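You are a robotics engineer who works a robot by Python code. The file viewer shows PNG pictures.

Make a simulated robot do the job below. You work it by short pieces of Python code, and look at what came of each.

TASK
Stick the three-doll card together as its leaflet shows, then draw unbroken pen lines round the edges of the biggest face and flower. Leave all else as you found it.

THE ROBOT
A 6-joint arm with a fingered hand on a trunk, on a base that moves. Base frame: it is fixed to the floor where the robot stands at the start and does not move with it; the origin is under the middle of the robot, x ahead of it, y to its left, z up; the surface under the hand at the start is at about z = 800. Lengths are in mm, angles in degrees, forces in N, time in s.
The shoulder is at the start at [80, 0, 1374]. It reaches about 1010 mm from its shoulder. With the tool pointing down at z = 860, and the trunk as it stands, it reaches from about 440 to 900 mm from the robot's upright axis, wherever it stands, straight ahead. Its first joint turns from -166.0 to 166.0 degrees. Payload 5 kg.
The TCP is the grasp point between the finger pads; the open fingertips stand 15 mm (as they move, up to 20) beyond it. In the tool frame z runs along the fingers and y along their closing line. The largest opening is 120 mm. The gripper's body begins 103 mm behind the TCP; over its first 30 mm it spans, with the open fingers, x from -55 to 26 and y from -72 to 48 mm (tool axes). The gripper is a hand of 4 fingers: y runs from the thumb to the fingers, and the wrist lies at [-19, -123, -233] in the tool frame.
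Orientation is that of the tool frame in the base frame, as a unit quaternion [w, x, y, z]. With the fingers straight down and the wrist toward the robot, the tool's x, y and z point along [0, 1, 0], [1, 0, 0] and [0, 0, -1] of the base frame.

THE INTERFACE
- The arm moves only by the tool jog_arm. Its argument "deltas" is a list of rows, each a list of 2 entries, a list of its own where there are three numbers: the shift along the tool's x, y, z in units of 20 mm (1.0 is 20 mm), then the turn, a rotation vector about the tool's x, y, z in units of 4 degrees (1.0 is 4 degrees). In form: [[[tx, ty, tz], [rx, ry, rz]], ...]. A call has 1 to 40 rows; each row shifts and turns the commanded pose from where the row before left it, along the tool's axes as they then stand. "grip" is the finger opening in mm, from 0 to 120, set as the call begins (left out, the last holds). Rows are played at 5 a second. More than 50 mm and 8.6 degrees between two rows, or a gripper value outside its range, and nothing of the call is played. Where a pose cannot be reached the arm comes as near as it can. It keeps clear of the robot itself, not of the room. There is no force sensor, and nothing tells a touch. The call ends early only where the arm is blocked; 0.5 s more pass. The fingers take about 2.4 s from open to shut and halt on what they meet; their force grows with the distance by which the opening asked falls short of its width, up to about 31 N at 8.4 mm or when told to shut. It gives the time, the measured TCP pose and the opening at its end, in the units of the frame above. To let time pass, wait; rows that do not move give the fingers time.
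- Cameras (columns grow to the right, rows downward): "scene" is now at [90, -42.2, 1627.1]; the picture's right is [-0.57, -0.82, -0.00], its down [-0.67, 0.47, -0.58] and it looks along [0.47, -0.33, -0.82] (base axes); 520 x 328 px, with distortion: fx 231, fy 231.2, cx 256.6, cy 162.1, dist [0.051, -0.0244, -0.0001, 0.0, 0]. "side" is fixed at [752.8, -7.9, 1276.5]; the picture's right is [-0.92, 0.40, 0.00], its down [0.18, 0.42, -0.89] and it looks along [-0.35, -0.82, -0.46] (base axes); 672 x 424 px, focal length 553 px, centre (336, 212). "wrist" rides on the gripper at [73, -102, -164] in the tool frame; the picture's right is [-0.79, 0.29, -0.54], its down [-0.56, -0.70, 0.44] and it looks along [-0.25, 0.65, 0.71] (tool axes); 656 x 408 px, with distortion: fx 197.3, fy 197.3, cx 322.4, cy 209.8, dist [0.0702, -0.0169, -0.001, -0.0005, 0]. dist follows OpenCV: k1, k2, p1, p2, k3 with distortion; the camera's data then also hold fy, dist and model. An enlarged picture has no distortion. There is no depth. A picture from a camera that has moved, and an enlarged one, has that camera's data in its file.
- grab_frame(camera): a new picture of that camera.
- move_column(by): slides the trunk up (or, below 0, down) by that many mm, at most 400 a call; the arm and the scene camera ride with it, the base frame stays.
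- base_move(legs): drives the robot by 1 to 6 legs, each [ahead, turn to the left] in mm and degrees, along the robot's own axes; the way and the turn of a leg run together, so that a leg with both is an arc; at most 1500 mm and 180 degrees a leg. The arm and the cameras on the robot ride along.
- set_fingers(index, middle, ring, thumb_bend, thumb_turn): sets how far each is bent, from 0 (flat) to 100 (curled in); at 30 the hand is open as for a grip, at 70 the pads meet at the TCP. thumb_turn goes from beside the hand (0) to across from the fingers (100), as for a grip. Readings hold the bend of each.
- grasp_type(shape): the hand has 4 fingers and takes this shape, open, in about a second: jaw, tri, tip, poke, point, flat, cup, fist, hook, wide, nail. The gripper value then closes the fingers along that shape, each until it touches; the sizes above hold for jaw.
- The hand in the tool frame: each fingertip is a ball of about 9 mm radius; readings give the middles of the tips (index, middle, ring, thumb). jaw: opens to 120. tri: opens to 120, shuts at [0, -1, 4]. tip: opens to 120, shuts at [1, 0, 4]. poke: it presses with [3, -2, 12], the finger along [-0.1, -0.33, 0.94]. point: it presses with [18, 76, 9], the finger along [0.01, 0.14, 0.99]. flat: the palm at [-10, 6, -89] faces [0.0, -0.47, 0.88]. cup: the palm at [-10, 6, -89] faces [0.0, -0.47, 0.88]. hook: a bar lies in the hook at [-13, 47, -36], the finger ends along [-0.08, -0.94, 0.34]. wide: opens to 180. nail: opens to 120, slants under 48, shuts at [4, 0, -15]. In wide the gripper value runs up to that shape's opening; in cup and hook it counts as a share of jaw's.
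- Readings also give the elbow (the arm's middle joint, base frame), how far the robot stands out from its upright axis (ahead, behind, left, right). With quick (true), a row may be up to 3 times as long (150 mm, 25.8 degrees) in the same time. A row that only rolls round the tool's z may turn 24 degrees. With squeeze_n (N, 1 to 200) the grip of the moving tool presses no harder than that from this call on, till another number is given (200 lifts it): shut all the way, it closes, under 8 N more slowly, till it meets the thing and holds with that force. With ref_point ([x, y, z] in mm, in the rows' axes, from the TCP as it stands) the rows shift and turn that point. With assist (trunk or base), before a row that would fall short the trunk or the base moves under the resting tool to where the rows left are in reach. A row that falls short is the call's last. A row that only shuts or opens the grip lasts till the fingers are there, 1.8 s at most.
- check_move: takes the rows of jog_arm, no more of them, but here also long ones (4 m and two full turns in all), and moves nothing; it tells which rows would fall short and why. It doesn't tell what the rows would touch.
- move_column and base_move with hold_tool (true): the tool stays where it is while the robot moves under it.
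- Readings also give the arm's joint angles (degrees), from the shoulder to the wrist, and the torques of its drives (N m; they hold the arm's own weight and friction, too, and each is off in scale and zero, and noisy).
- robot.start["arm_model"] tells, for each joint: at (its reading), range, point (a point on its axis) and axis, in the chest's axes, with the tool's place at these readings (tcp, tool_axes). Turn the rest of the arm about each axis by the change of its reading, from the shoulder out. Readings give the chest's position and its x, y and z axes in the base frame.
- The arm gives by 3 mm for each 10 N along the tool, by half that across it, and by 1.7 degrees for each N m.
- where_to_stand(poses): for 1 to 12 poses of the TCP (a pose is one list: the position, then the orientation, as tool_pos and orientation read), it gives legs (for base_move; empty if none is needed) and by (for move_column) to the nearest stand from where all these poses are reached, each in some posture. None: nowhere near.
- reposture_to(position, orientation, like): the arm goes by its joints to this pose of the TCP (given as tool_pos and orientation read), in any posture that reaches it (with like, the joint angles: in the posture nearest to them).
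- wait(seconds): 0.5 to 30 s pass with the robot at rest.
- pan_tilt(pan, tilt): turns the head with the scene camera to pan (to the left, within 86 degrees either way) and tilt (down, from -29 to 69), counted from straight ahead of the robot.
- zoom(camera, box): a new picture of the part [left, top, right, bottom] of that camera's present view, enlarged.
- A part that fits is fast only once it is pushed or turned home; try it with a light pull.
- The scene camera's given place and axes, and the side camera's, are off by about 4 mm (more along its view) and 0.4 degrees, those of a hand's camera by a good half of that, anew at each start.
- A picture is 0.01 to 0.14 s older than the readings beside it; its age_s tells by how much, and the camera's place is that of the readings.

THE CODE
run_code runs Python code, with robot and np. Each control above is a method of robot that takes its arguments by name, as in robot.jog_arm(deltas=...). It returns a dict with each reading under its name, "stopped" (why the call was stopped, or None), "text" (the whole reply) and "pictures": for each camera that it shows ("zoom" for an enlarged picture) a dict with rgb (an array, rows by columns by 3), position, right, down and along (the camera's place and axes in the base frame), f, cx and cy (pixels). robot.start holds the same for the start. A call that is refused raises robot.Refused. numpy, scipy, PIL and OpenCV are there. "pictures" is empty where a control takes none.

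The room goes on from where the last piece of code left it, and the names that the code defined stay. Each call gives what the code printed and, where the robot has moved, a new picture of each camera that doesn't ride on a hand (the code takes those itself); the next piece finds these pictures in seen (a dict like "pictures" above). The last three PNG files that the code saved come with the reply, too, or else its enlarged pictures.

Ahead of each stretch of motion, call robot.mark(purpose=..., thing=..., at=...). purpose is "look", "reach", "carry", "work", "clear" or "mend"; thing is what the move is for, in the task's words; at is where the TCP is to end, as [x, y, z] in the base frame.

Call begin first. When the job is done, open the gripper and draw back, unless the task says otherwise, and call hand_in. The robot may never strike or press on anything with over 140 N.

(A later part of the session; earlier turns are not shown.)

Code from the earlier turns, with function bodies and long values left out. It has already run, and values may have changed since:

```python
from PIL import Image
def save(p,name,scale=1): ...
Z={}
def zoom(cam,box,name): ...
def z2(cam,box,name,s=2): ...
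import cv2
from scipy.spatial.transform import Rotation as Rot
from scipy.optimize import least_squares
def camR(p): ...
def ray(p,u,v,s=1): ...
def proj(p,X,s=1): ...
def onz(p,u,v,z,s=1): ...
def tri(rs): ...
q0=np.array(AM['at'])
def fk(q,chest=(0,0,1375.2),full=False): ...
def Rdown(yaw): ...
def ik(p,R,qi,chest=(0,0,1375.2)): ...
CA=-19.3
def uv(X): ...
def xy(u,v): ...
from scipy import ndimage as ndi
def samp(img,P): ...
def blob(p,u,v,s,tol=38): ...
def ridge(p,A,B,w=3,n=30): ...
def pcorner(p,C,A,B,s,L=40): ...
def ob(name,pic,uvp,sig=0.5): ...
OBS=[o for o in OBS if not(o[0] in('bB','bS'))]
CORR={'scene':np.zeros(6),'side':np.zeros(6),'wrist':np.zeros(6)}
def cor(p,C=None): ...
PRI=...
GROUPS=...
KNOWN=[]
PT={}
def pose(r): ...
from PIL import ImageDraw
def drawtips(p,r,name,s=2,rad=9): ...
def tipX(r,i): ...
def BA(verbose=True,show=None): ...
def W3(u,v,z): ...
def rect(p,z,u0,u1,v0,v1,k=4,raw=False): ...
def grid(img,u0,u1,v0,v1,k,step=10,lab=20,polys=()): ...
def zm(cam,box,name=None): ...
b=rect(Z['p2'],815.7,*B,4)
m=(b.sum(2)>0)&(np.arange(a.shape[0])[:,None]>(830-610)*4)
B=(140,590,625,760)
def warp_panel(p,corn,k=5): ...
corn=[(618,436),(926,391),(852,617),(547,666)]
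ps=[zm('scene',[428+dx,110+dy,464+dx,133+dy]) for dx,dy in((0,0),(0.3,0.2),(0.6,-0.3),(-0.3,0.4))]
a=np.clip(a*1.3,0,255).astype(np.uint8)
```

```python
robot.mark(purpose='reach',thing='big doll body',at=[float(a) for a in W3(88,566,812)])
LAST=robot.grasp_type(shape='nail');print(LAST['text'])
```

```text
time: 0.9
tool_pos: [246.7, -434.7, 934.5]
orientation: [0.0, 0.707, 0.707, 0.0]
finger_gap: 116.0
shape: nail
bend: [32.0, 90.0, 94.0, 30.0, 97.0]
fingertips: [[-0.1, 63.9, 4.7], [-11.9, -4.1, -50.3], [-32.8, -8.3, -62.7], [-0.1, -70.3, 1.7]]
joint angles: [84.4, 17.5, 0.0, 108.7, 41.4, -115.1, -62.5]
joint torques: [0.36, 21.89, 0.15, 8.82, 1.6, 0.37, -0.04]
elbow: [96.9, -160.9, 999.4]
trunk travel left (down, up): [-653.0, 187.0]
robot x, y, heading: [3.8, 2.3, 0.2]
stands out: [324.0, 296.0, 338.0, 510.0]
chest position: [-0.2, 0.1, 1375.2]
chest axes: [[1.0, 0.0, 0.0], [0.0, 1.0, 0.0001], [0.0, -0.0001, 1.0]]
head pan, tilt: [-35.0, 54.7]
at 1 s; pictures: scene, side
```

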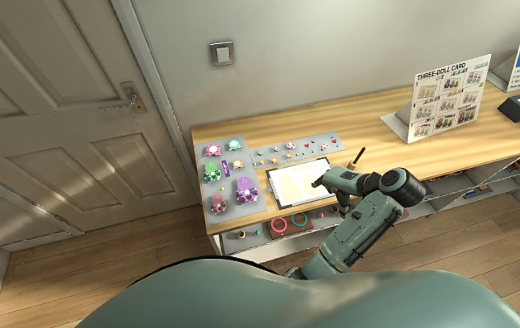

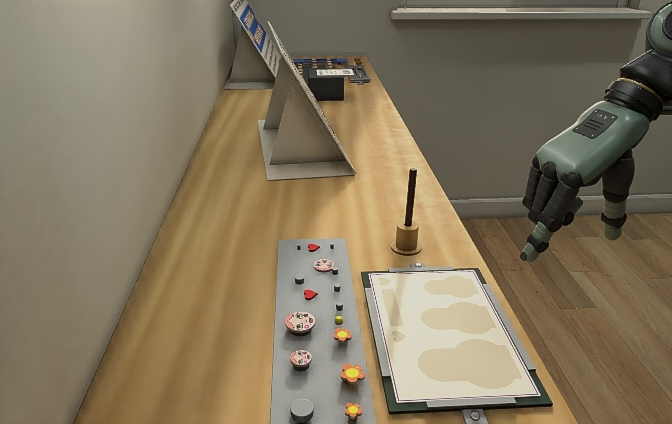

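```python
L={'bB':(88,566),'bM':(-28,684),'bS':(-27,530),'scB':(-2,784),'scM':(94,788),'scS':(84,678),'gem1':(0,577),'gem2':(157,660),'faceB':(342,714),'faceM':(499,683),'h1':(417,697),'h2':(549,688),'ban':(33,676),'cB':(260,498),'cS':(420,485),'cH2':(441,588),'pen':(550,531)}
for H in (1375,1300,1250,1200):
    print('H',H)
    for k,(u,v) in L.items():
        out=[]
        for yaw in (CA+90,CA+45,CA,CA-45,CA-90):
            e=0;ez=1e9;j=0
            for z in ((797,860) if k!='pen' else (900,980)):
                q,e1=ik(W3(u,v,z),Rdown(yaw),q0,(0,0,H));e=max(e,e1);T,pts=fk(q,(0,0,H),True);ez=min(ez,pts[2][2]);j=min(j,q[5]);ev=uv(pts[2])[1]
            out.append('%3.0f/%4.0f/el%4.0f,%3.0f'%(e,j,ez,ev))
        print('%6s'%k,'  '.join(out))
```

```text
H 1375
    bB  16/-115/el1031,279    0/ -99/el 987,202    0/ -82/el 970,142    0/ -87/el 970,147    0/-109/el 988,220
    bM   0/-102/el1095,368    0/ -86/el1020,281    0/ -76/el 993,233    0/ -87/el1004,255    0/-107/el1061,331
    bS   7/-115/el 994,228    0/ -95/el 970,147    0/ -81/el 966, 90    0/ -95/el 967,117   18/-115/el 982,188
   scB  52/ -81/el1199,450    0/ -74/el1103,375    0/ -67/el1048,323    0/ -77/el1067,343   20/ -82/el1192,451
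   scM  72/ -83/el1204,439    7/ -73/el1146,395    0/ -65/el1064,333    0/ -72/el1070,347   18/ -82/el1191,441
   scS   0/-103/el1125,379    0/ -89/el1036,291    0/ -76/el 997,237    0/ -82/el1000,248    0/-102/el1045,320
  gem1   0/-114/el1018,275    0/ -94/el 981,193    0/ -81/el 969,137    0/ -92/el 972,158    0/-114/el 995,235
  gem2   7/-104/el1147,378    0/ -92/el1046,290    0/ -77/el1000,235    0/ -80/el 997,238    0/ -99/el1034,305
 faceB 106/ -89/el1213,385   47/ -72/el1197,369    0/ -66/el1101,318    0/ -65/el1070,314    0/ -78/el1128,378
 faceM 162/ -88/el1224,347  110/ -71/el1209,328   46/ -51/el1195,329   10/ -50/el1152,331   35/ -56/el1192,388
    h1 129/ -89/el1218,366   74/ -72/el1202,349   10/ -61/el1154,327    0/ -60/el1094,318   11/ -70/el1158,381
    h2 191/ -86/el1229,338  140/ -69/el1214,319   77/ -49/el1199,321   40/ -36/el1192,346   61/ -52/el1196,376
   ban   0/-104/el1102,367    0/ -88/el1024,282    0/ -76/el 992,229    0/ -85/el 999,245    0/-105/el1046,319
    cB  46/-115/el1062,292    0/-108/el1008,202    0/ -88/el 976,149    0/ -81/el 969,131    0/ -98/el 978,179
    cS  31/-103/el1197,304    0/-103/el1098,233    0/ -87/el1021,186    0/ -76/el 993,175    0/ -86/el1001,211
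   cH2  87/ -96/el1210,333   35/ -80/el1196,308    0/ -76/el1079,252    0/ -69/el1036,243    0/ -80/el1060,289
   pen  97/-106/el1264,301   48/ -91/el1252,272    0/ -87/el1149,244    0/ -81/el1076,246    0/ -87/el1087,287
H 1300
    bB  63/-115/el 959,285    0/-108/el 918,226    0/ -94/el 898,175    0/ -99/el 898,181   14/-115/el 919,238
    bM   0/-111/el1020,374    0/ -95/el 950,300    0/ -87/el 924,258    0/ -97/el 935,278    1/-115/el 987,343
    bS  51/-115/el 923,232    0/-106/el 899,180    0/ -95/el 892,129    0/-106/el 894,154   59/-115/el 908,188
   scB  30/ -88/el1159,461    0/ -85/el1028,380    0/ -78/el 976,337    0/ -86/el 993,355    0/-100/el1095,426
   scM  50/ -89/el1163,450    0/ -84/el1066,393    0/ -76/el 990,345    0/ -82/el 996,358    0/ -96/el1090,427
   scS   0/-113/el1049,379    0/ -98/el 965,306    0/ -87/el 928,260    0/ -93/el 931,272    0/-111/el 973,335
  gem1  40/-115/el 949,282    0/-104/el 911,221    0/ -93/el 897,172    0/-102/el 901,191   38/-115/el 925,239
  gem2   0/-115/el1067,375    0/-101/el 975,303    0/ -88/el 931,256    0/ -91/el 928,262    0/-108/el 964,322
 faceB  85/ -96/el1171,393   24/ -78/el1157,378    0/ -77/el1026,322    0/ -76/el 996,324    0/ -88/el1051,379
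 faceM 143/ -94/el1181,352   88/ -77/el1167,334   22/ -58/el1155,337    0/ -63/el1070,328    9/ -70/el1132,383
    h1 110/ -95/el1176,373   52/ -78/el1162,356    0/ -73/el1071,324    0/ -71/el1019,323    0/ -82/el1074,376
    h2 172/ -92/el1185,343  119/ -75/el1171,325   53/ -55/el1159,327   13/ -50/el1148,346   35/ -58/el1156,387
   ban   0/-113/el1027,372    0/ -98/el 954,299    0/ -88/el 923,254    0/ -95/el 930,269    0/-113/el 974,334
    cB  85/-115/el1026,352    6/-115/el 939,215    0/ -99/el 906,171    0/ -94/el 897,160    0/-108/el 908,207
    cS   9/-115/el1155,306    0/-112/el1023,236    0/ -96/el 952,196    0/ -87/el 924,191    0/ -96/el 932,229
   cH2  66/-103/el1169,340   12/ -92/el1153,309    0/ -85/el1004,257    0/ -80/el 965,255    0/ -90/el 986,300
   pen  84/-112/el1225,303   33/ -97/el1214,275    0/ -94/el1080,250    0/ -90/el1016,259    0/ -95/el1027,302
H 1250
    bB  91/-115/el 911,288    0/-114/el 876,248    0/-103/el 853,204    0/-107/el 853,212   40/-115/el 874,246
    bM   4/-115/el 974,384    0/-101/el 908,318    0/ -95/el 882,281    0/-103/el 893,298   28/-115/el 944,352
    bS  77/-115/el 874,238    0/-113/el 854,210    0/-105/el 844,166    0/-114/el 848,187   84/-115/el 858,193
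   scB  18/ -92/el1133,468    0/ -90/el 982,389    0/ -84/el 934,352    0/ -92/el 950,367    0/-106/el1046,429
   scM  38/ -94/el1137,456    0/ -90/el1015,398    0/ -83/el 947,358    0/ -88/el 953,370    0/-102/el1041,430
   scS  17/-115/el1000,393    0/-104/el 923,321    0/ -94/el 886,282    0/ -99/el 889,293    3/-115/el 931,349
  gem1  68/-115/el 901,288    0/-111/el 868,246    0/-102/el 851,204    0/-110/el 856,220   64/-115/el 876,245
  gem2  24/-115/el1016,396    0/-106/el 932,316    0/ -95/el 889,276    0/ -98/el 886,283    0/-113/el 922,338
 faceB  74/-100/el1145,397   12/ -82/el1132,383    0/ -83/el 980,330    0/ -82/el 953,334    0/ -94/el1002,385
 faceM 133/ -98/el1154,355   77/ -81/el1141,337    9/ -68/el1123,334    0/ -70/el1019,332    0/ -78/el1078,382
    h1  99/ -99/el1149,377   40/ -82/el1136,360    0/ -79/el1021,328    0/ -78/el 974,331    0/ -88/el1023,381
    h2 163/ -95/el1157,346  107/ -79/el1144,327   40/ -59/el1133,331    0/ -60/el1088,343   22/ -63/el1131,393
   ban  17/-115/el 981,385    0/-103/el 912,316    0/ -95/el 881,277    0/-102/el 888,291   18/-115/el 932,345
    cB  95/-115/el1064,371   33/-115/el 897,221    0/-106/el 862,190    0/-102/el 852,186    0/-114/el 864,232
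    cS  14/-115/el1093,319   10/-115/el 977,242    0/-102/el 910,206    0/ -95/el 881,206    0/-102/el 890,245
   cH2  55/-107/el1142,344    0/-100/el1090,306    0/ -91/el 961,264    0/ -86/el 923,267    0/ -95/el 944,311
   pen  78/-115/el1199,304   27/-100/el1189,276    0/ -99/el1043,256    0/ -95/el 982,269    0/-100/el 992,313
H 1200
    bB 116/-115/el 864,294   23/-115/el 837,261    0/-111/el 812,238    0/-114/el 812,248   64/-115/el 827,257
    bM  29/-115/el 935,399    0/-107/el 870,339    0/-102/el 843,308    0/-109/el 855,322   52/-115/el 902,362
    bS 102/-115/el 826,248   21/-115/el 812,228    0/-114/el 799,210   24/-115/el 805,203  108/-115/el 809,204
   scB   8/ -98/el1109,470    0/ -96/el 942,401    0/ -91/el 895,369    0/ -98/el 911,383    0/-111/el 998,435
   scM  29/ -97/el1112,460    0/ -95/el 972,407    0/ -89/el 908,373    0/ -94/el 914,385    0/-107/el 994,437
   scS  41/-115/el 964,415    0/-109/el 885,339    0/-101/el 848,306    0/-106/el 850,318   28/-115/el 893,360
  gem1  93/-115/el 855,297   10/-115/el 828,269    0/-111/el 809,241    8/-115/el 815,249   87/-115/el 828,255
  gem2  43/-115/el 992,421    0/-111/el 894,332    0/-102/el 851,298    0/-104/el 847,308   14/-115/el 884,352
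 faceB  66/-104/el1119,400    2/ -93/el1086,378    0/ -89/el 940,340    0/ -88/el 914,348    0/ -99/el 960,395
 faceM 126/-101/el1127,357   68/ -84/el1115,339    0/ -75/el1071,333    0/ -77/el 976,338    0/ -84/el1027,385
    h1  91/-103/el1122,379   30/ -86/el1111,363    0/ -85/el 977,334    0/ -84/el 934,342    0/ -93/el 979,388
    h2 155/ -99/el1130,347   99/ -82/el1118,329   30/ -63/el1109,333    0/ -68/el1038,346   11/ -67/el1108,397
   ban  43/-115/el 943,401    0/-109/el 874,336    0/-102/el 842,304    0/-108/el 849,316   42/-115/el 891,355
    cB 105/-115/el1114,376   58/-115/el 852,228    0/-113/el 822,213    0/-111/el 810,217   24/-115/el 824,246
    cS  21/-115/el1097,321   36/-115/el 938,250    0/-108/el 872,217    0/-102/el 843,223    0/-108/el 852,264
   cH2  47/-111/el1117,346    0/-106/el1040,307    0/ -97/el 921,273    0/ -93/el 885,281    0/-101/el 905,324
   pen  74/-115/el1174,303   22/-103/el1166,276    0/-102/el1011,261    0/-100/el 952,279    0/-104/el 962,324
at 1 s; pictures: none, as the robot has not moved
```

```python
from scipy.spatial.transform import Slerp
CMD=[np.array([246.75,-434.7,934.45]),Rdown(0.0)]
def yawof(R):return np.degrees(np.arctan2(R[1,1],R[0,1]))
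def rows_of(poses,start=None):
    p,R=start or CMD;rows=[]
    for P,Q in poses:
        rows.append([[float(a) for a in R.T@(P-p)/20],[float(a) for a in np.degrees(Rot.from_matrix(R.T@Q).as_rotvec())/4]]);p,R=P,Q
    return rows
def plan(wps,vmax=40,acc=14,blend=12,vend=None,slow=None):
    """wps: list of (pos,R). vmax mm/row. slow=(dist,speed): last dist mm at that speed"""
    ps=[CMD[0]]+[np.array(w[0],float) for w in wps];Rs=[CMD[1]]+[w[1] for w in wps]
    rv=[Rot.from_matrix(R@Rs[0].T).as_rotvec() for R in Rs]
    K=np.degrees(1)*vmax/7.5
    X=np.array([np.r_[p,r*K] for p,r in zip(ps,rv)])
    keep=[0]+[i for i in range(1,len(X)) if np.linalg.norm(X[i]-X[i-1])>1e-6];X=X[keep]
    if len(X)==1:return [(ps[-1],Rs[-1])]
    D=[X[0]]
    for i in range(1,len(X)-1):
        a=X[i-1]-X[i];b=X[i+1]-X[i];la,lb=np.linalg.norm(a),np.linalg.norm(b);ra=min(blend,la*.5);rb=min(blend*3,lb*.5) if lb>la else min(blend,lb*.5)
        if la>lb:ra=min(blend*3,la*.5)
        A=X[i]+a/la*ra;B=X[i]+b/lb*rb
        D+=[(1-t)**2*A+2*t*(1-t)*X[i]+t*t*B for t in np.linspace(0,1,12)]
    D.append(X[-1]);D=np.array(D);s=np.r_[0,np.cumsum(np.linalg.norm(np.diff(D,axis=0),axis=1))];S=s[-1]
    g=np.linspace(0,S,2001);gm=(g[1:]+g[:-1])/2
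    v=np.minimum(vmax,np.minimum(np.sqrt(2*acc*gm),np.sqrt(2*acc*(S-gm))))
    if slow:v=np.minimum(v,np.sqrt(slow[1]**2+2*acc*np.clip(S-gm-slow[0],0,None)))
    if vend:v=np.minimum(v,np.sqrt(vend[1]**2+2*acc*np.clip(gm-vend[0],0,None)))
    t=np.r_[0,np.cumsum(np.diff(g)/v)];n=max(1,int(np.ceil(t[-1])));ss=np.interp(np.arange(1,n+1)/n*t[-1],t,g)
    Y=np.array([np.interp(ss,s,D[:,j]) for j in range(6)]).T
    return [(y[:3],Rot.from_rotvec(y[3:]/K).as_matrix()@Rs[0]) for y in Y]
def rep(r):
    P,R=pose(r);e=P-CMD[0];er=np.degrees(Rot.from_matrix(R@CMD[1].T).as_rotvec())
    print('t',r['time'],'stop',r['stopped'],'uvz',uv(P),P[2],'yaw',round(yawof(R)-CA,2),'err uvz',uv(e),round(e[2],2),'rot',er,'gap',r['finger_gap'],'tips',r['fingertips'][0],r['fingertips'][3],'chest',r['chest position'][2],'j6',r['joint angles'][5])
LOG=[]
def play(poses,**kw):
    global LAST
    rows=rows_of(poses);assert len(rows)<=40,len(rows)
    r=robot.jog_arm(deltas=rows,**kw);CMD[0],CMD[1]=np.array(poses[-1][0],float),poses[-1][1];LAST=r;rep(r);LOG.append((CMD[0].copy(),CMD[1].copy(),{k:v for k,v in r.items() if k!='pictures'}))
    if r['stopped'] or 'short' in r['text']:print(r['text'])
    return r
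def chk(poses):
    r=robot.check_move(deltas=rows_of(poses));print(len(poses),'rows:',r['text'][:600]);return r
def Ry(d):return Rdown(CA+d)
def mark(p,t,X):robot.mark(purpose=p,thing=t,at=[round(float(a),1) for a in X])
pl=plan([(W3(88.3,565.5,850),Ry(-90))])
c=chk(pl);print(c.keys())
q=q0
for P,R in pl:
    q,e=ik(P,R,q);print(q.round(0),round(e,1))
```

```text
20 rows: every row is in reach
fingertips at the last pose, as now bent (base frame): [[484.0, -331.0, 845.0], [495.0, -263.0, 900.0], [477.0, -251.0, 913.0], [528.0, -204.0, 848.0]]
dict_keys(['stopped', 'text', 'every row is in reach', 'fingertips at the last pose, as now bent (base frame)', 'pictures'])
[  84.   17.    0.  109.   41. -114.  -61.] 0.0
[  83.   15.    0.  111.   40. -112.  -58.] 0.0
[  81.   13.    0.  114.   37. -109.  -53.] 0.0
[  78.   10.    0.  117.   33. -105.  -47.] 0.0
[  75.    7.    0.  120.   29. -101.  -40.] 0.0
[ 71.   5.   0. 122.  24. -97. -33.] 0.0
[ 67.   3.   0. 124.  18. -93. -25.] 0.0
[ 62.   1.   0. 125.  12. -90. -16.] 0.0
[ 57.  -0.   0. 125.   5. -88.  -7.] 0.0
[ 52.  -1.   0. 125.  -2. -87.   3.] 0.0
[ 46.  -1.   0. 124.  -9. -87.  12.] 0.0
[ 41.  -0.   0. 122. -15. -88.  22.] 0.0
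[ 36.   1.   0. 120. -21. -90.  31.] 0.0
[ 32.   3.   0. 117. -27. -93.  40.] 0.0
[ 28.   5.   0. 114. -31. -96.  49.] 0.0
[ 25.   7.   0. 110. -34. -99.  57.] 0.0
[  22.   10.    0.  105.  -37. -103.   65.] 0.0
[  20.   12.    0.  101.  -38. -106.   71.] 0.0
[  19.   14.    0.   98.  -39. -107.   76.] 0.0
[  18.   15.    0.   97.  -39. -108.   77.] 0.0
at 1 s; pictures: scene, side
```

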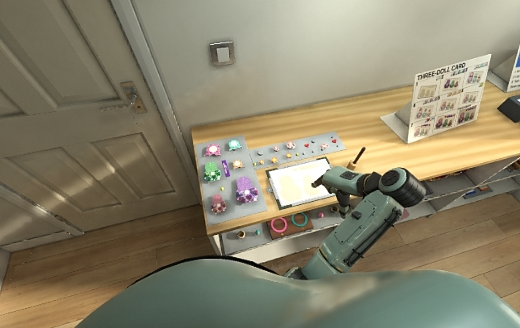

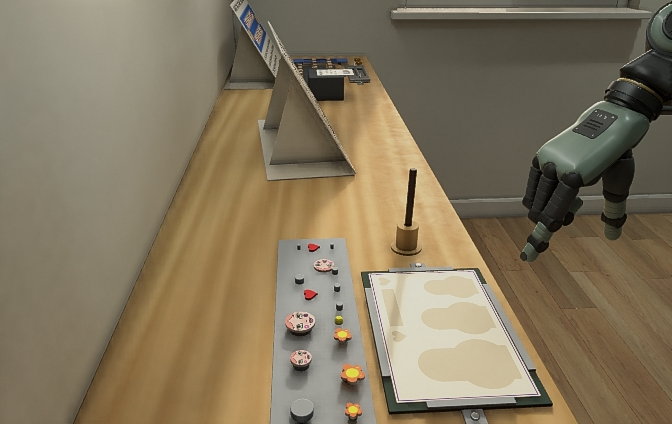

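```python
def contour_uv(mask,u0,v1,k,seed):
    l,n=ndi.label(mask);m=ndi.binary_fill_holes(l==l[int((v1-seed[1])*k),int((seed[0]-u0)*k)])
    cs,_=cv2.findContours(m.astype(np.uint8),cv2.RETR_EXTERNAL,cv2.CHAIN_APPROX_NONE);c=max(cs,key=len)[:,0,:].astype(float)
    c=ndi.gaussian_filter1d(c,2,axis=0,mode='wrap');t=np.gradient(c,axis=0);t/=np.linalg.norm(t,axis=1)[:,None]+1e-9;nn=np.c_[-t[:,1],t[:,0]]
    if np.sum((c-c.mean(0))*nn)<0:nn=-nn
    c=c+.45*nn
    return np.c_[u0+(c[:,0]+.5)/k,v1-(c[:,1]+.5)/k]
def cen(P):
    m=cv2.moments(P.astype(np.float32));return np.array([m['m10'],m['m01']])/m['m00']
B=(195,470,435,615);k=8
SIL={}
for pic,seeds in (('cardB',{'bB':(260,500)}),('cardT',{'bM':(348,490),'bS':(420,485),'h1':(315,587),'h2':(441,587),'ban':(400,590)})):
    a=cv2.GaussianBlur(rect(Z[pic],806.6,*B,k).astype(np.float32),(0,0),2.5);ratio=a[...,2]/(a[...,1]+1)
    for n,sd in seeds.items():
        iy,ix=int((615-sd[1])*k),int((sd[0]-195)*k)
        print(n,ratio[iy,ix],ratio[int((615-560)*k),int((310-195)*k)])
        P=contour_uv(ratio<0.885,195,615,k,sd);SIL[n]=P;print(n,P.min(0),P.max(0),(P.min(0)+P.max(0))/2,cen(P))
grid(rect(Z['c1'],806.6,*B,5),*B,5,polys=list(SIL.values())).save('a.png')
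```

```text
bB 0.82632846 0.9110806
bB [195.01 435.01] [469.99 614.99] [332.5 525. ] [357.17 514.94]
bM 0.82171273 0.9121183
bM [195.01 435.01] [469.99 614.99] [332.5 525. ] [282.72 511.03]
bS 0.8408324 0.9121183
bS [392.26 453.91] [449.12 531.24] [420.69 492.57] [420.76 488.9 ]
h1 0.829327 0.9121183
h1 [262.15 542.07] [458.87 605.12] [360.51 573.6 ] [371.87 583.01]
h2 0.8367661 0.9121183
h2 [429.66 576.31] [451.73 595.24] [440.69 585.78] [440.76 587.51]
ban 0.84037006 0.9121183
ban [262.15 542.07] [458.87 605.12] [360.51 573.6 ] [371.87 583.01]
at 1 s; pictures: a.png
```

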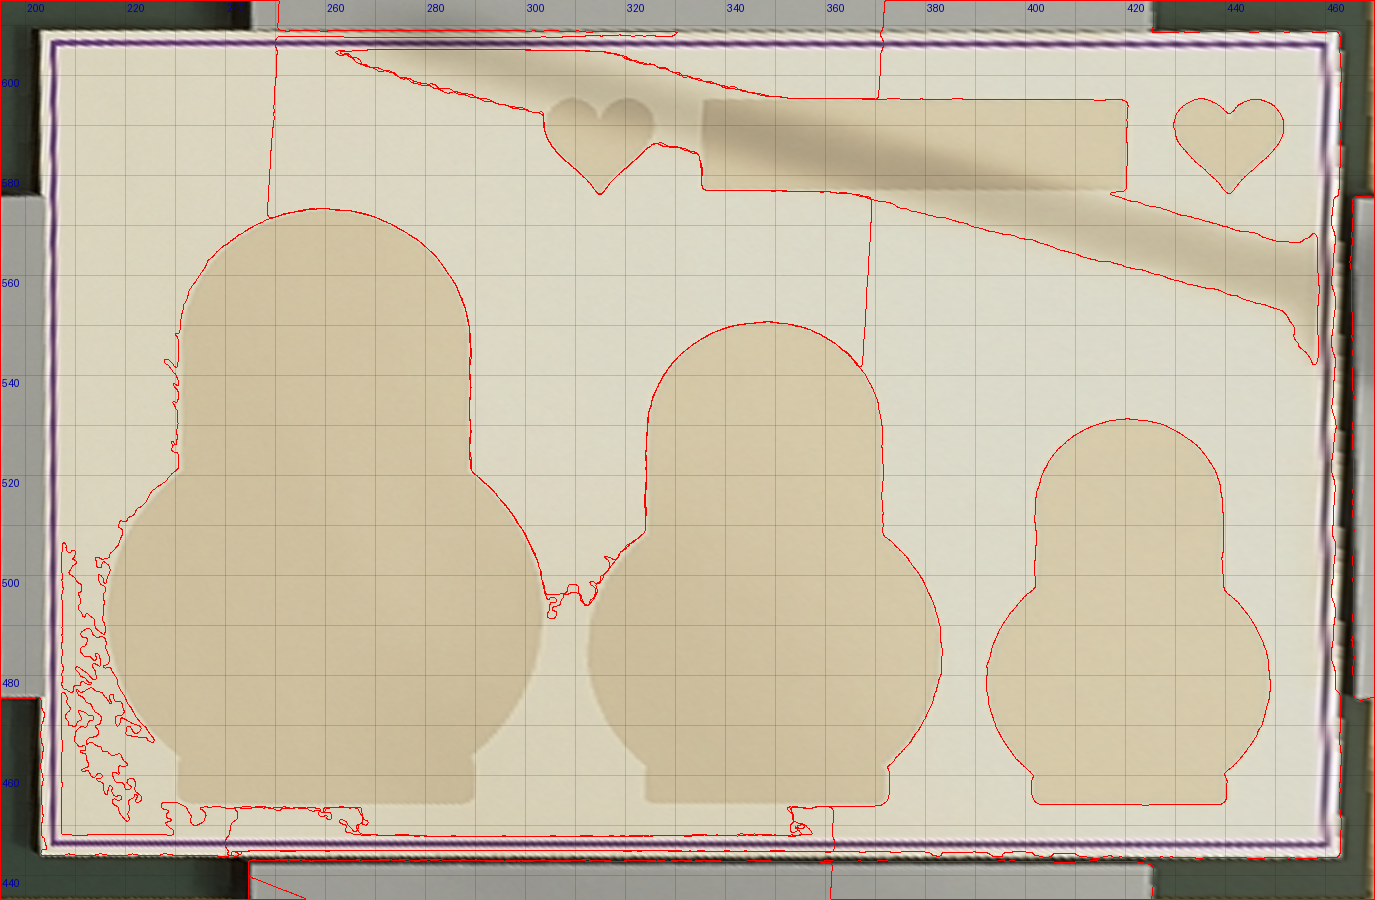

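```python
def resamp(P,n):
    Q=np.r_[P,P[:1]];s=np.r_[0,np.cumsum(np.linalg.norm(np.diff(Q,axis=0),axis=1))];t=np.linspace(0,s[-1],n,endpoint=False)
    return np.c_[np.interp(t,s,Q[:,0]),np.interp(t,s,Q[:,1])]
def normals(P):
    t=np.roll(P,-1,0)-np.roll(P,1,0);t/=np.linalg.norm(t,axis=1)[:,None];n=np.c_[t[:,1],-t[:,0]]
    return n if cv2.contourArea(P.astype(np.float32),True)>0 else -n
def R2(a):a=np.radians(a);return np.array([[np.cos(a),-np.sin(a)],[np.sin(a),np.cos(a)]])
def place(S,po):return S@R2(po[2]).T+np.array(po[:2])
def snap(p,P,z,w=1.5,sm=0.25):
    N=normals(P);ts=np.arange(-w-1,w+1.01,0.05);Q=P[:,None]+ts[None,:,None]*N[:,None]
    col=samp(p['rgb'],proj(cor(p),W3(Q[...,0],Q[...,1],z)));g=np.linalg.norm(ndi.gaussian_filter1d(col,sm/0.05,axis=1,order=1),axis=2)/0.05
    g[:,np.abs(ts)>w]=0;i=g.argmax(1);return ts[i],g.max(1),N
def fit2d(p,S,po,z,scale=False,far=False,ws=(2,1,.7),sel=None):
    x=np.r_[po,1.]
    for w in ws:
        P=place(S*x[3],x);d,g,N=snap(p,P,z,w);T=P+d[:,None]*N;m=g>0.15*np.median(g)
        if far:
            cv=uv(cor(p)['position'])-P;cv/=np.linalg.norm(cv,axis=1)[:,None];m&=np.sum(cv*N,1)<far-1
        if sel is not None:m&=sel(S)
        def f(y):return np.sum((place(S*(y[3] if scale else 1),y)-T)*N,1)[m]
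        s=least_squares(f,x,loss='cauchy',f_scale=.25);x=s.x
        if not scale:x[3]=1
    return x,np.median(np.abs(s.fun))
S=resamp(SIL['bS'],400);S=S-(S.min(0)+S.max(0))/2
x,e=fit2d(Z['cardB'],S*1.54,(260,513.7,0),806.6,scale=True);print(x,e)
P=place(S*1.54*x[3],x);d,g,N=snap(Z['cardB'],P,806.6,0.8);P=P+ndi.median_filter(d,5,mode='wrap')[:,None]*N;P=ndi.gaussian_filter1d(P,.8,axis=0,mode='wrap')
BODY=P-(P.min(0)+P.max(0))/2;print(P.min(0),P.max(0),'com',cen(BODY))
SH={};TG={}
for n,pic,sc,po in(('bB','cardB',1,(260,513.7,0)),('bM','c1',.81,(347.8,502.4,0)),('bS','cardT',.648,(420.7,492.6,0))):
    x,e=fit2d(Z[pic],BODY*sc,po,806.6,scale=True);print(n,x,sc*x[3],e);SH[n]=BODY*sc*x[3];TG[n]=x[:3]
S=resamp(SIL['h2'],120);S-=(S.min(0)+S.max(0))/2
for n,po in(('h1',(314.9,585.9,0)),('h2',(440.7,585.8,0))):
    x,e=fit2d(Z['cardT'],S,po,806.6,scale=True);print(n,x,e);SH[n]=S*x[3];TG[n]=x[:3]
SH['ban']=resamp(np.array([[-42.5,-9],[42.5,-9],[42.5,9],[-42.5,9]]),200);x,e=fit2d(Z['cardT'],SH['ban'],(377.8,586,0),806.6,scale=True);print('ban',x,e);TG['ban']=x[:3]
SRC={}
for n,pic,po in(('bB','p2',(88,549,0)),('bM','p1',(-27.5,669.5,0)),('bS','p2',(-27.3,518.5,0))):
    for sc in(True,False):
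        x,e=fit2d(Z[pic],SH[n],po,815.7,scale=sc,far=1.3);print(n,'src',x,e)
    SRC[n]=x[:3]
    print('  wrist',fit2d(Z['wa'],SH[n],SRC[n],815.7,far=1.2))
B=(-80,160,455,730)
a=rect(Z['p1'],815.7,*B,5);b=rect(Z['p2'],815.7,*B,5);m=(b.sum(2)>0)&(np.arange(a.shape[0])[:,None]>(730-612)*5);a[m]=b[m]
grid(a,*B,5,polys=[place(SH[n],SRC[n]) for n in SRC]).save('b.png')
B=(195,470,435,615);grid(rect(Z['c1'],806.6,*B,5),*B,5,polys=[place(SH[n],TG[n]) for n in TG]).save('a.png')
```

```text
[259.92 513.45   0.14   1.  ] 0.09963854032406416
[216.39 454.11] [303.6 572.9] com [ 0.06 -5.71]
bB [259.99 513.51  -0.01   1.  ] 1.0001718606299492 0.001462784862820388
bM [347.87 502.35  -0.06   1.  ] 0.8112787311451469 0.09955058969671923
bS [420.76 492.63  -0.04   1.  ] 0.6496508063104184 0.09849470199193605
h1 [314.93 586.01   0.09   0.99] 0.05032200834162501
h2 [440.73 585.83  -0.     0.99] 0.050169780352380774
ban [377.92 586.02  -0.09   1.  ] 0.050761890698160894
bB src [ 88.36 548.5   -0.94   1.  ] 0.21654733205081816
bB src [ 88.38 548.42  -0.95   1.  ] 0.1916143384477635
  wrist (array([ 88.59, 548.43,  -0.78,   1.  ]), np.float64(0.15492140343791985))
bM src [-27.49 669.29   0.12   1.  ] 0.15737571238951964
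bM src [-27.52 669.5    0.17   1.  ] 0.15975954261447725
  wrist (array([-27.44, 669.59,   0.5 ,   1.  ]), np.float64(0.3068142805880083))
bS src [-27.29 518.03   0.02   1.  ] 0.14822702779334085
bS src [-27.33 518.19  -0.     1.  ] 0.1576802075820397
  wrist (array([-27.1 , 518.05,   0.54,   1.  ]), np.float64(0.22681013867802932))
at 1 s; pictures: b.png, a.png
```

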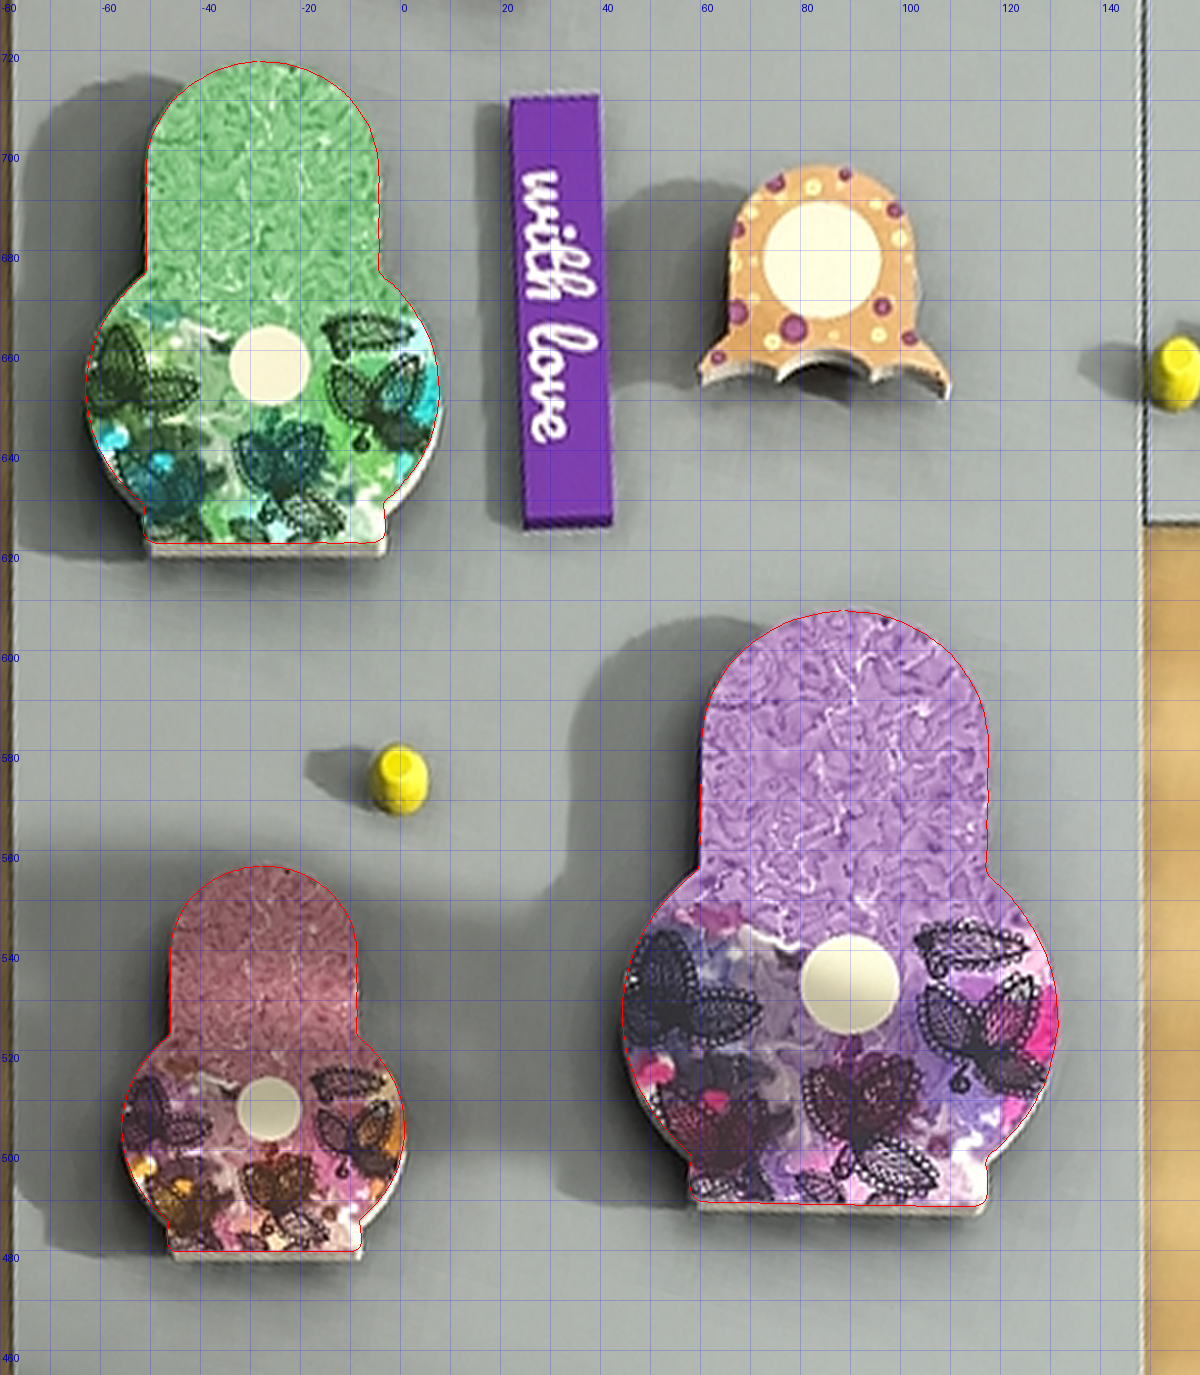

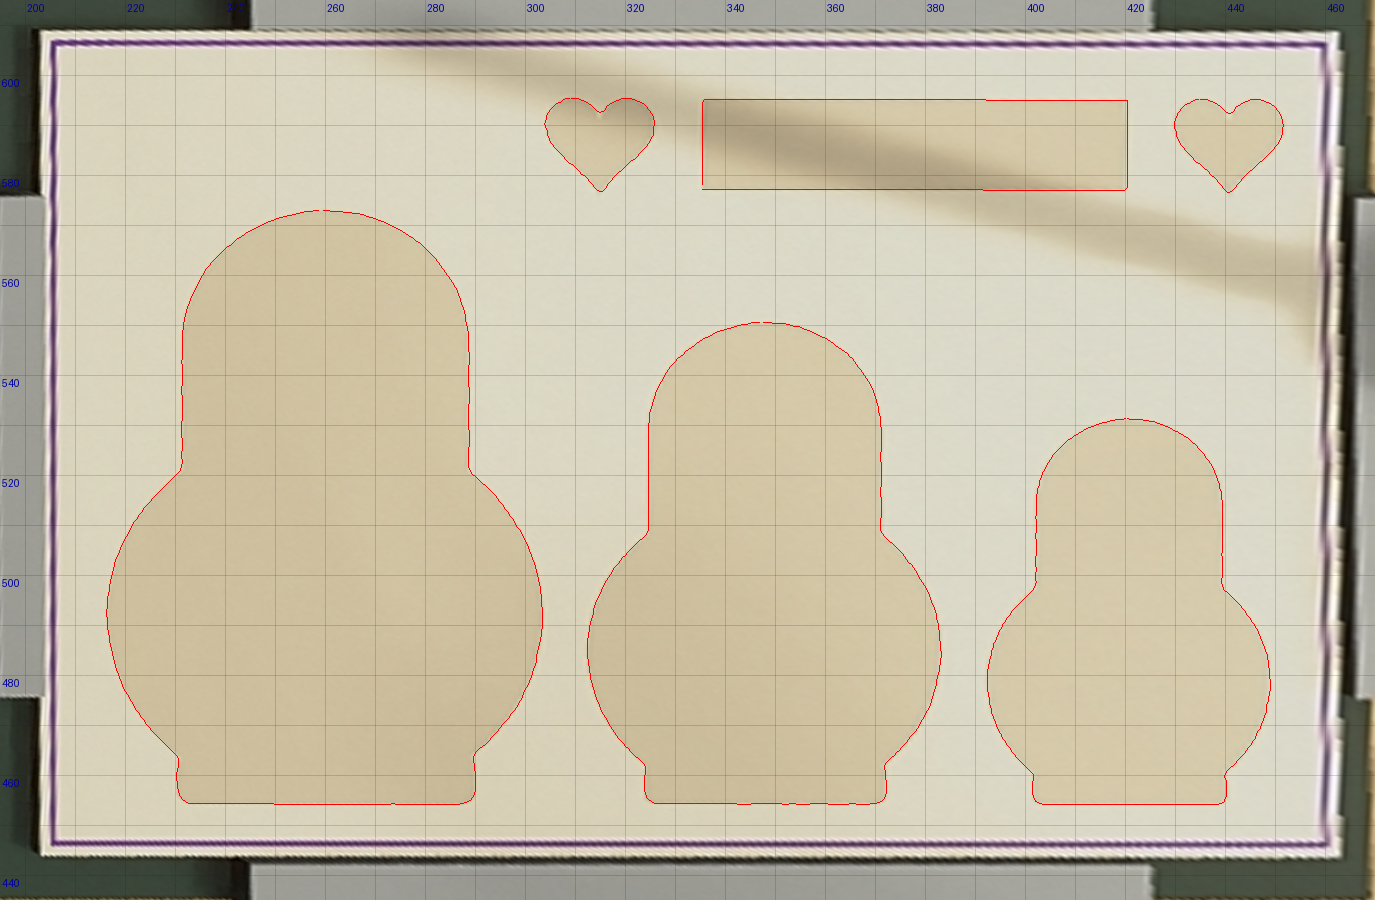

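```python
g=place(np.array([[0,14.]]),SRC['bB'])[0];print(g)
mark('reach','big doll body',W3(*g,822))
r=play(plan([(W3(g[0],g[1],848),Ry(-90+SRC['bB'][2]))]),grip=68)
def zat(cam,X,rad,name=None,full=None):
    """enlarged picture round point X with half-height rad mm"""
    p=robot.grab_frame(camera=cam)['pictures'][cam] if full is None else full
    p['cam']=cam;c=cor(p);q=camR(c)@(np.array(X)-c['position']);x,y=q[:2]/q[2]
    if 'dist' in p:
        k1,k2,p1,p2,k3=p['dist'];r2=x*x+y*y;f=1+k1*r2+k2*r2*r2;x,y=x*f,y*f
    u=p['cx']+p['f']*x;v=p['cy']+p['f']*y;H,W=p['rgb'].shape[:2];h=min(H/2,max(rad*p['f']/q[2],H/12));w=h*W/H
    u=np.clip(u,w,W-w);v=np.clip(v,h,H-h)
    return zm(cam,[u-w,v-h,u+w,v+h],name)
p=robot.grab_frame(camera='wrist')['pictures']['wrist'];save(p,'a.png',2)
save(zat('wrist',W3(88,555,820),70,'w1'),'b.png',2)
save(zat('scene',W3(88,555,830),70,'sc1'),'c.png',2)
```

```text
[ 88.61 562.41]
t 5.3 stop None uvz [ 87.97 564.18] 848.2 yaw -91.09 err uvz [-0.64  1.77] 0.2 rot [ 0.15  0.21 -0.14] gap 69.1 tips [0.0, 42.5, 1.7] [-3.2, -44.1, -0.4] chest 1375.2 j6 -108.5
at 5 s; pictures: scene, side, a.png, b.png, c.png
```

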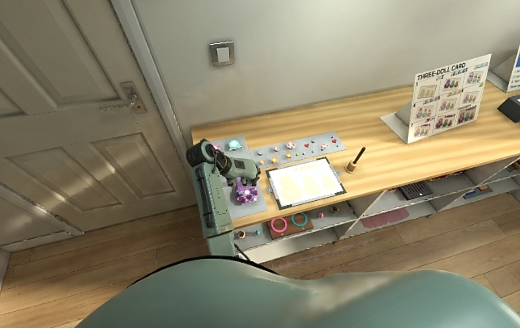

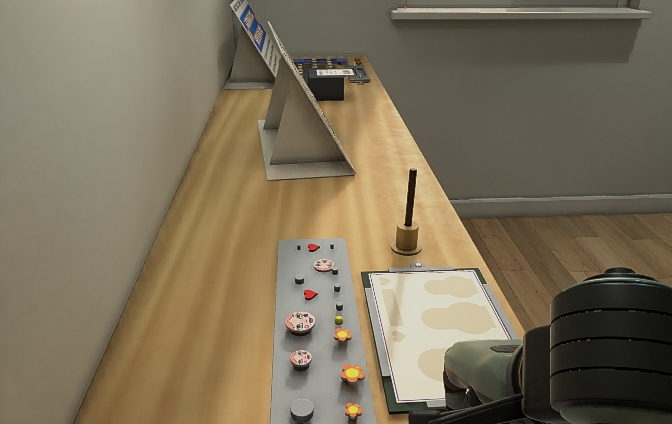

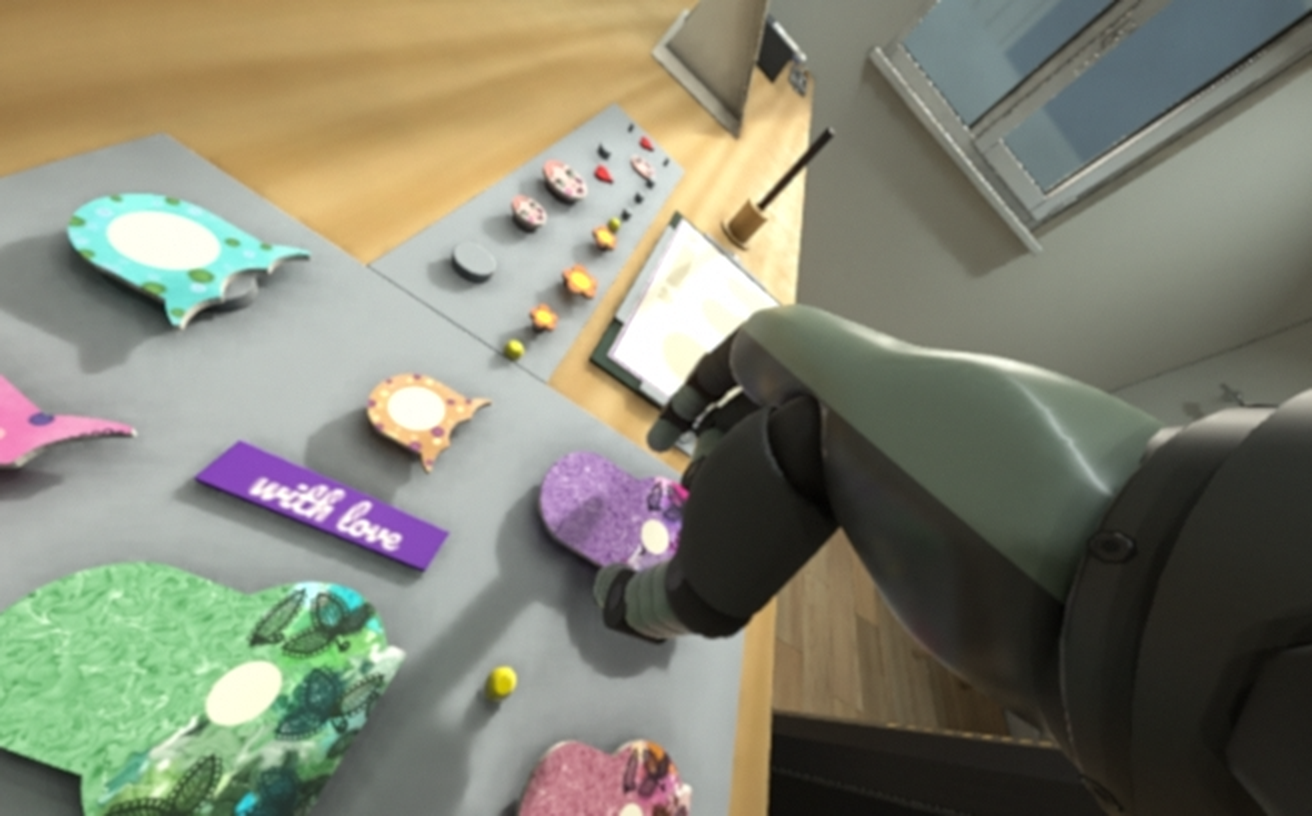

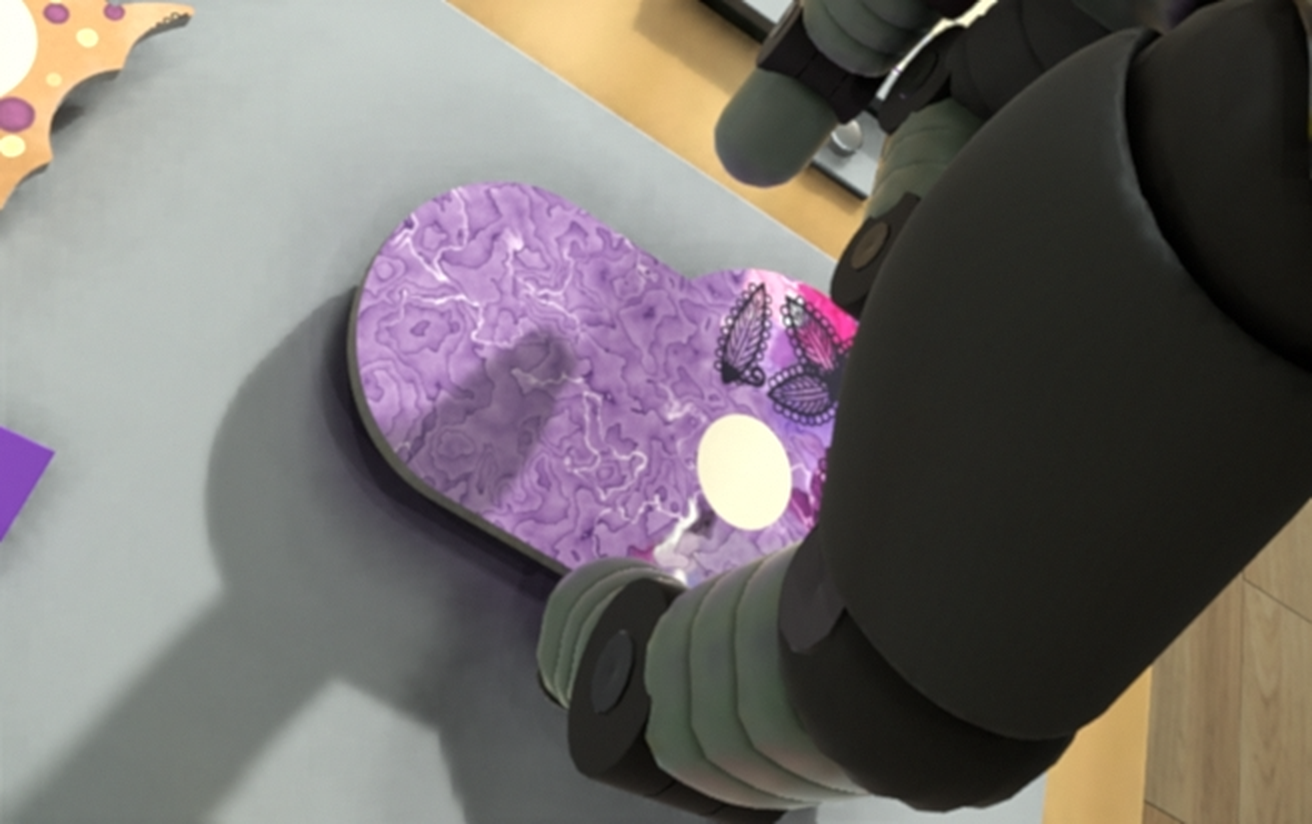

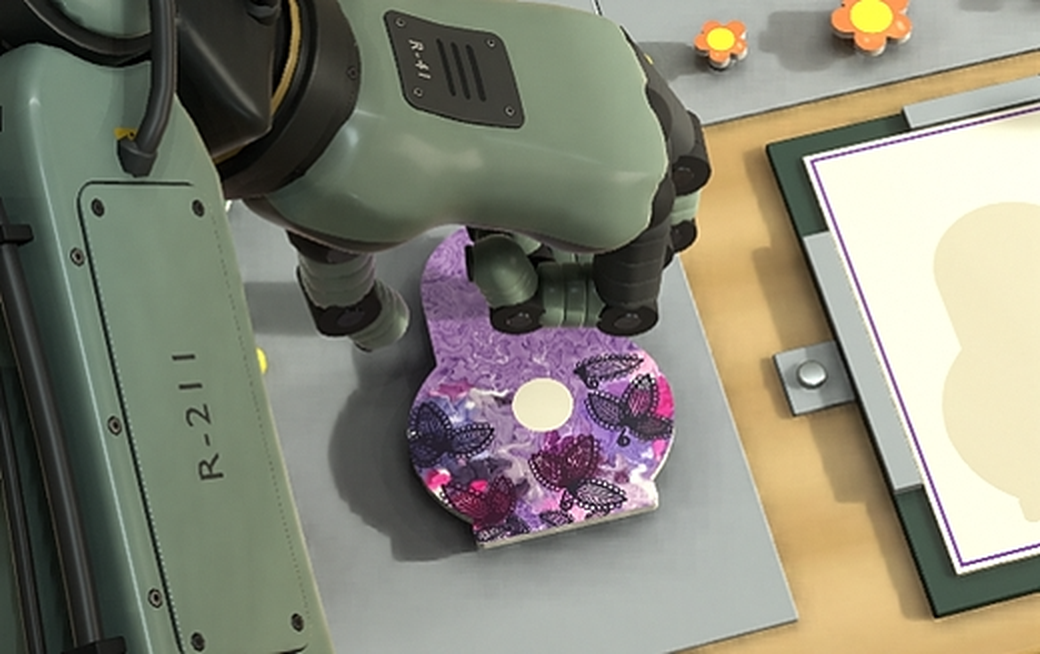

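```python
def now():
    global LAST
    r=robot.grab_frame(camera='wrist');return r
r=now();print(r['text'][:500]); 
if 'tool_pos' in r: rep(r)
full=r['pictures']['wrist']
def addblob(n,cam,tag,full=None,rad=30,tol=45,sig=.5):
    p=zat(cam,PT[n],rad,tag+n,full);w=proj(cor(p),PT[n]);c,e=blob(p,w[0],w[1],1,tol);print(n,'pred',w,'seen',c,e,'f',p['f']);return p,c
new=[]
for n in('bB','bM','scS','scM','flS','flB','flM'):
    p,c=addblob(n,'wrist','w1',full);new.append((n,p,c))
def addcorner(n,cam,tag,full=None):
    nb={'cTL':('cTR','cBL'),'cTR':('cTL','cBR'),'cBL':('cTL','cBR'),'cBR':('cBL','cTR')}[n]
    p=zat(cam,PT[n],40,tag+n,full);c=cor(p);w=proj(c,PT[n]);E=[proj(c,PT[n]+(PT[m]-PT[n])/np.linalg.norm(PT[m]-PT[n])*35) for m in nb]
    w2=w.copy()
    for it in range(2):
        ls=[]
        for e in E:
            d=e-w;ls.append(ridge(p,w2+d*.15,w2+d,w=7 if it==0 else 4))
        t=np.linalg.solve(np.array([ls[0][1],-ls[1][1]]).T,ls[1][0]-ls[0][0]);w2=ls[0][0]+t[0]*ls[0][1]
    print(n,'pred',w,'seen',w2);return p,w2
for n in('cTL','cTR'):
    p,c=addcorner(n,'wrist','w1',full);new.append((n,p,c))
p,c=addcorner('cBR','scene','sc1');new.append(('cBR',p,c))
p,c=addcorner('cBL','scene','sc1');new.append(('cBL',p,c))
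```

```text
taken
bB pred [328.18 207.91] seen [328.53 206.83] [ 78.86 102.91] f 1190.4
bM pred [324.92 203.67] seen [320.82 205.94] [115.29 175.88] f 934.2
scS pred [319.99 205.62] seen [314.19 203.92] [126.39 164.21] f 1204.6
scM pred [323.95 205.42] seen [305.97 200.09] [159.72 316.75] f 1243.6
flS pred [324.46 204.2 ] seen [322.22 199.31] [30.51 46.79] f 1205.7
flB pred [325.79 201.88] seen [323.95 195.83] [36.2  62.32] f 1199.4
flM pred [326.91 200.86] seen [325.15 193.85] [22.34 44.43] f 1200.3
cTL pred [326.5  204.38] seen [326.03 199.74]
cTR pred [328.44 200.83] seen [327.84 193.06]
cBR pred [261.97 163.06] seen [262.87 163.02]
cBL pred [260.4  164.48] seen [260.54 164.88]
at 5 s; pictures: 058_zoom.png, 060_zoom.png, 062_zoom.png
```

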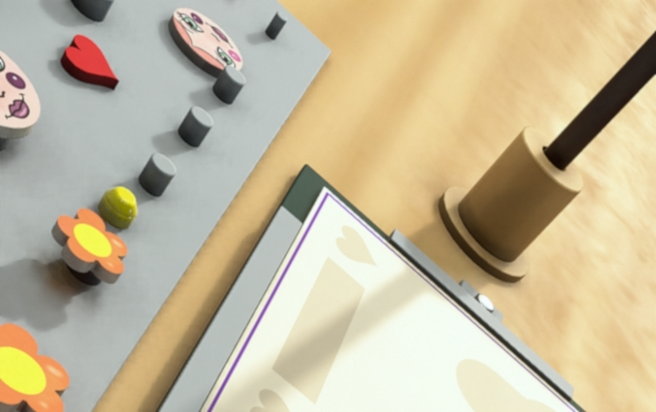

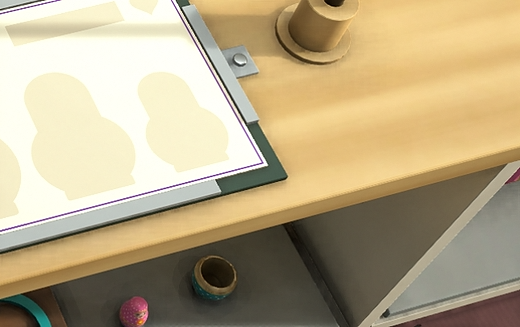

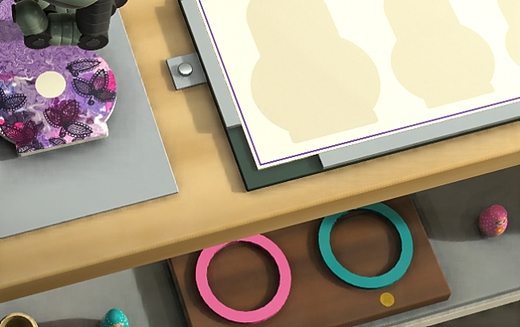

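```python
P_,R_=pose(robot.start);wp=robot.start['pictures']['wrist']
MOUNT_t=Rdown(0).T@(wp['position']-P_);MOUNT_R=camR(wp)@Rdown(0)
def toolfrom(p):
    R=camR(p).T@MOUNT_R;return p['position']-R@MOUNT_t,R
P,R=toolfrom(full);print(uv(P),P[2],uv(P-CMD[0]),np.degrees(Rot.from_matrix(R@CMD[1].T).as_rotvec()),MOUNT_t)
def circ(r,n=80):t=np.linspace(0,2*np.pi,n,endpoint=False);return np.c_[r*np.cos(t),r*np.sin(t)]
RAD={'bB':9.9,'bM':8,'bS':6.4,'scB':18,'scM':14.6,'scS':11.7,'flB':7.7,'flM':6.2,'flS':5}
def disc(p,n,X=None,ws=(3,1.5,.8)):
    X=PT[n] if X is None else X
    x,e=fit2d(p,circ(RAD[n]),(*uv(X),0),X[2],scale=True,ws=ws);return x,e,proj(cor(p),W3(x[0],x[1],X[2]))
for n,p,c in new:
    if n in RAD:
        x,e,c2=disc(p,n);print(n,x[:2]-uv(PT[n]),x[3]*RAD[n],e,c2-c);c=c2
    OBS.append((n,p,c,0.6))
s=BA(show=['bB','bM','bS','scM','scS','flB','cTL','cTR','cBL','cBR','trayTR'])
```

```text
[ 86.18 564.32] 849.2872645327099 [-2.43  1.9 ] [0.1  0.23 0.04] [  72.3 -100.4 -163.3]
bB [ 0.5  -0.07] 10.039878096447069 0.010647702907739403 [ 0.58 -0.99]
bM [-0.04  0.1 ] 8.126980867222219 0.010802292612180341 [ 3.12 -2.25]
scS [0.18 0.63] 11.761793315600185 0.008155247125902937 [ 2.86 -1.24]
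scM [0.07 1.27] 14.739513339238941 0.025522448891523164 [ 8.54 -0.89]
flS [0.91 1.01] 4.974539594902628 0.007033176053094264 [ 0.12 -0.14]
flB [1.63 1.23] 7.610246096044146 0.01746139142693768 [ 0.26 -0.14]
flM [2.4 1.6] 6.2233560433773825 0.025205117354624974 [ 0.05 -0.09]
{'scene': array([-6.73, -0.78, 13.07, -0.51, -0.33,  0.31]), 'side': array([ 2.14,  1.93,  2.95, -0.07, -0.02,  0.41]), 'wrist': array([-0.62,  0.24,  0.26,  0.03, -0.09, -0.19])} rms 0.6225794522477909
bB [ 473.29 -263.13  816.09] [ 91.92 533.67] sd [0.37 0.35 0.56] sc(0.1,0.3) wr(-0.1,0.1) wr(-0.1,-0.0)
bM [ 626.98 -195.32  816.05] [-22.88 656.3 ] sd [0.52 0.59 0.58] sc(0.2,0.1) sc(0.1,-0.2) wr(-0.6,-0.2) wr(-0.2,-0.4)
bS [ 488.41 -146.34  816.04] [-23.31 509.33] sd [0.63 0.58 0.57] sc(0.1,-0.4) wr(-0.5,0.1)
scM [ 711.41 -351.06  815.92] [ 96.2  787.46] sd [0.51 0.55 0.57] sc(-0.2,-0.0) wr(-0.3,-0.2) wr(0.2,-0.4)
scS [ 610.79 -305.66  815.97] [ 86.61 677.49] sd [0.37 0.42 0.56] sc(-0.0,0.1) wr(-0.2,-0.2) wr(0.1,-0.4)
flB [ 537.55 -446.75  816.12] [243.97 655.  ] sd [0.19 0.22 0.54] sc(-0.1,0.1) sc(-0.1,0.1) si(0.0,0.1) wr(0.7,0.0) wr(-0.2,0.7)
cTL [ 504.17 -395.54  807.32] [206.67 606.57] sd [0.16 0.18 0.53] si(0.1,-0.1) sc(-0.1,-0.1) wr(0.3,-0.1) wr(0.0,0.5)
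cTR [ 420.28 -635.05  807.38] [460.45 606.55] sd [0.39 0.57 0.53] si(-0.1,-0.1) sc(0.1,-0.2) wr(-0.4,1.0)
cBL [ 354.08 -342.75  807.37] [206.46 447.47] sd [0.3  0.21 0.52] si(-0.2,-0.1) sc(-0.2,0.2) wr(-0.1,0.1) sc(-0.2,-0.2)
cBR [ 270.07 -581.85  807.34] [459.89 447.21] sd [0.51 0.61 0.53] si(0.0,-0.1) sc(-0.3,0.1)
trayTR [ 513.86 -796.69  802.99] [582.08 748.3 ] sd [0.72 1.12 0.73] si(0.1,-0.0) sc(-0.1,-0.4)
known [array([4.8, 0.8]), array([3.8, 0.1]), array([-1.2,  1.5]), array([1. , 3.6])]
at 5 s; pictures: none, as the robot has not moved
```

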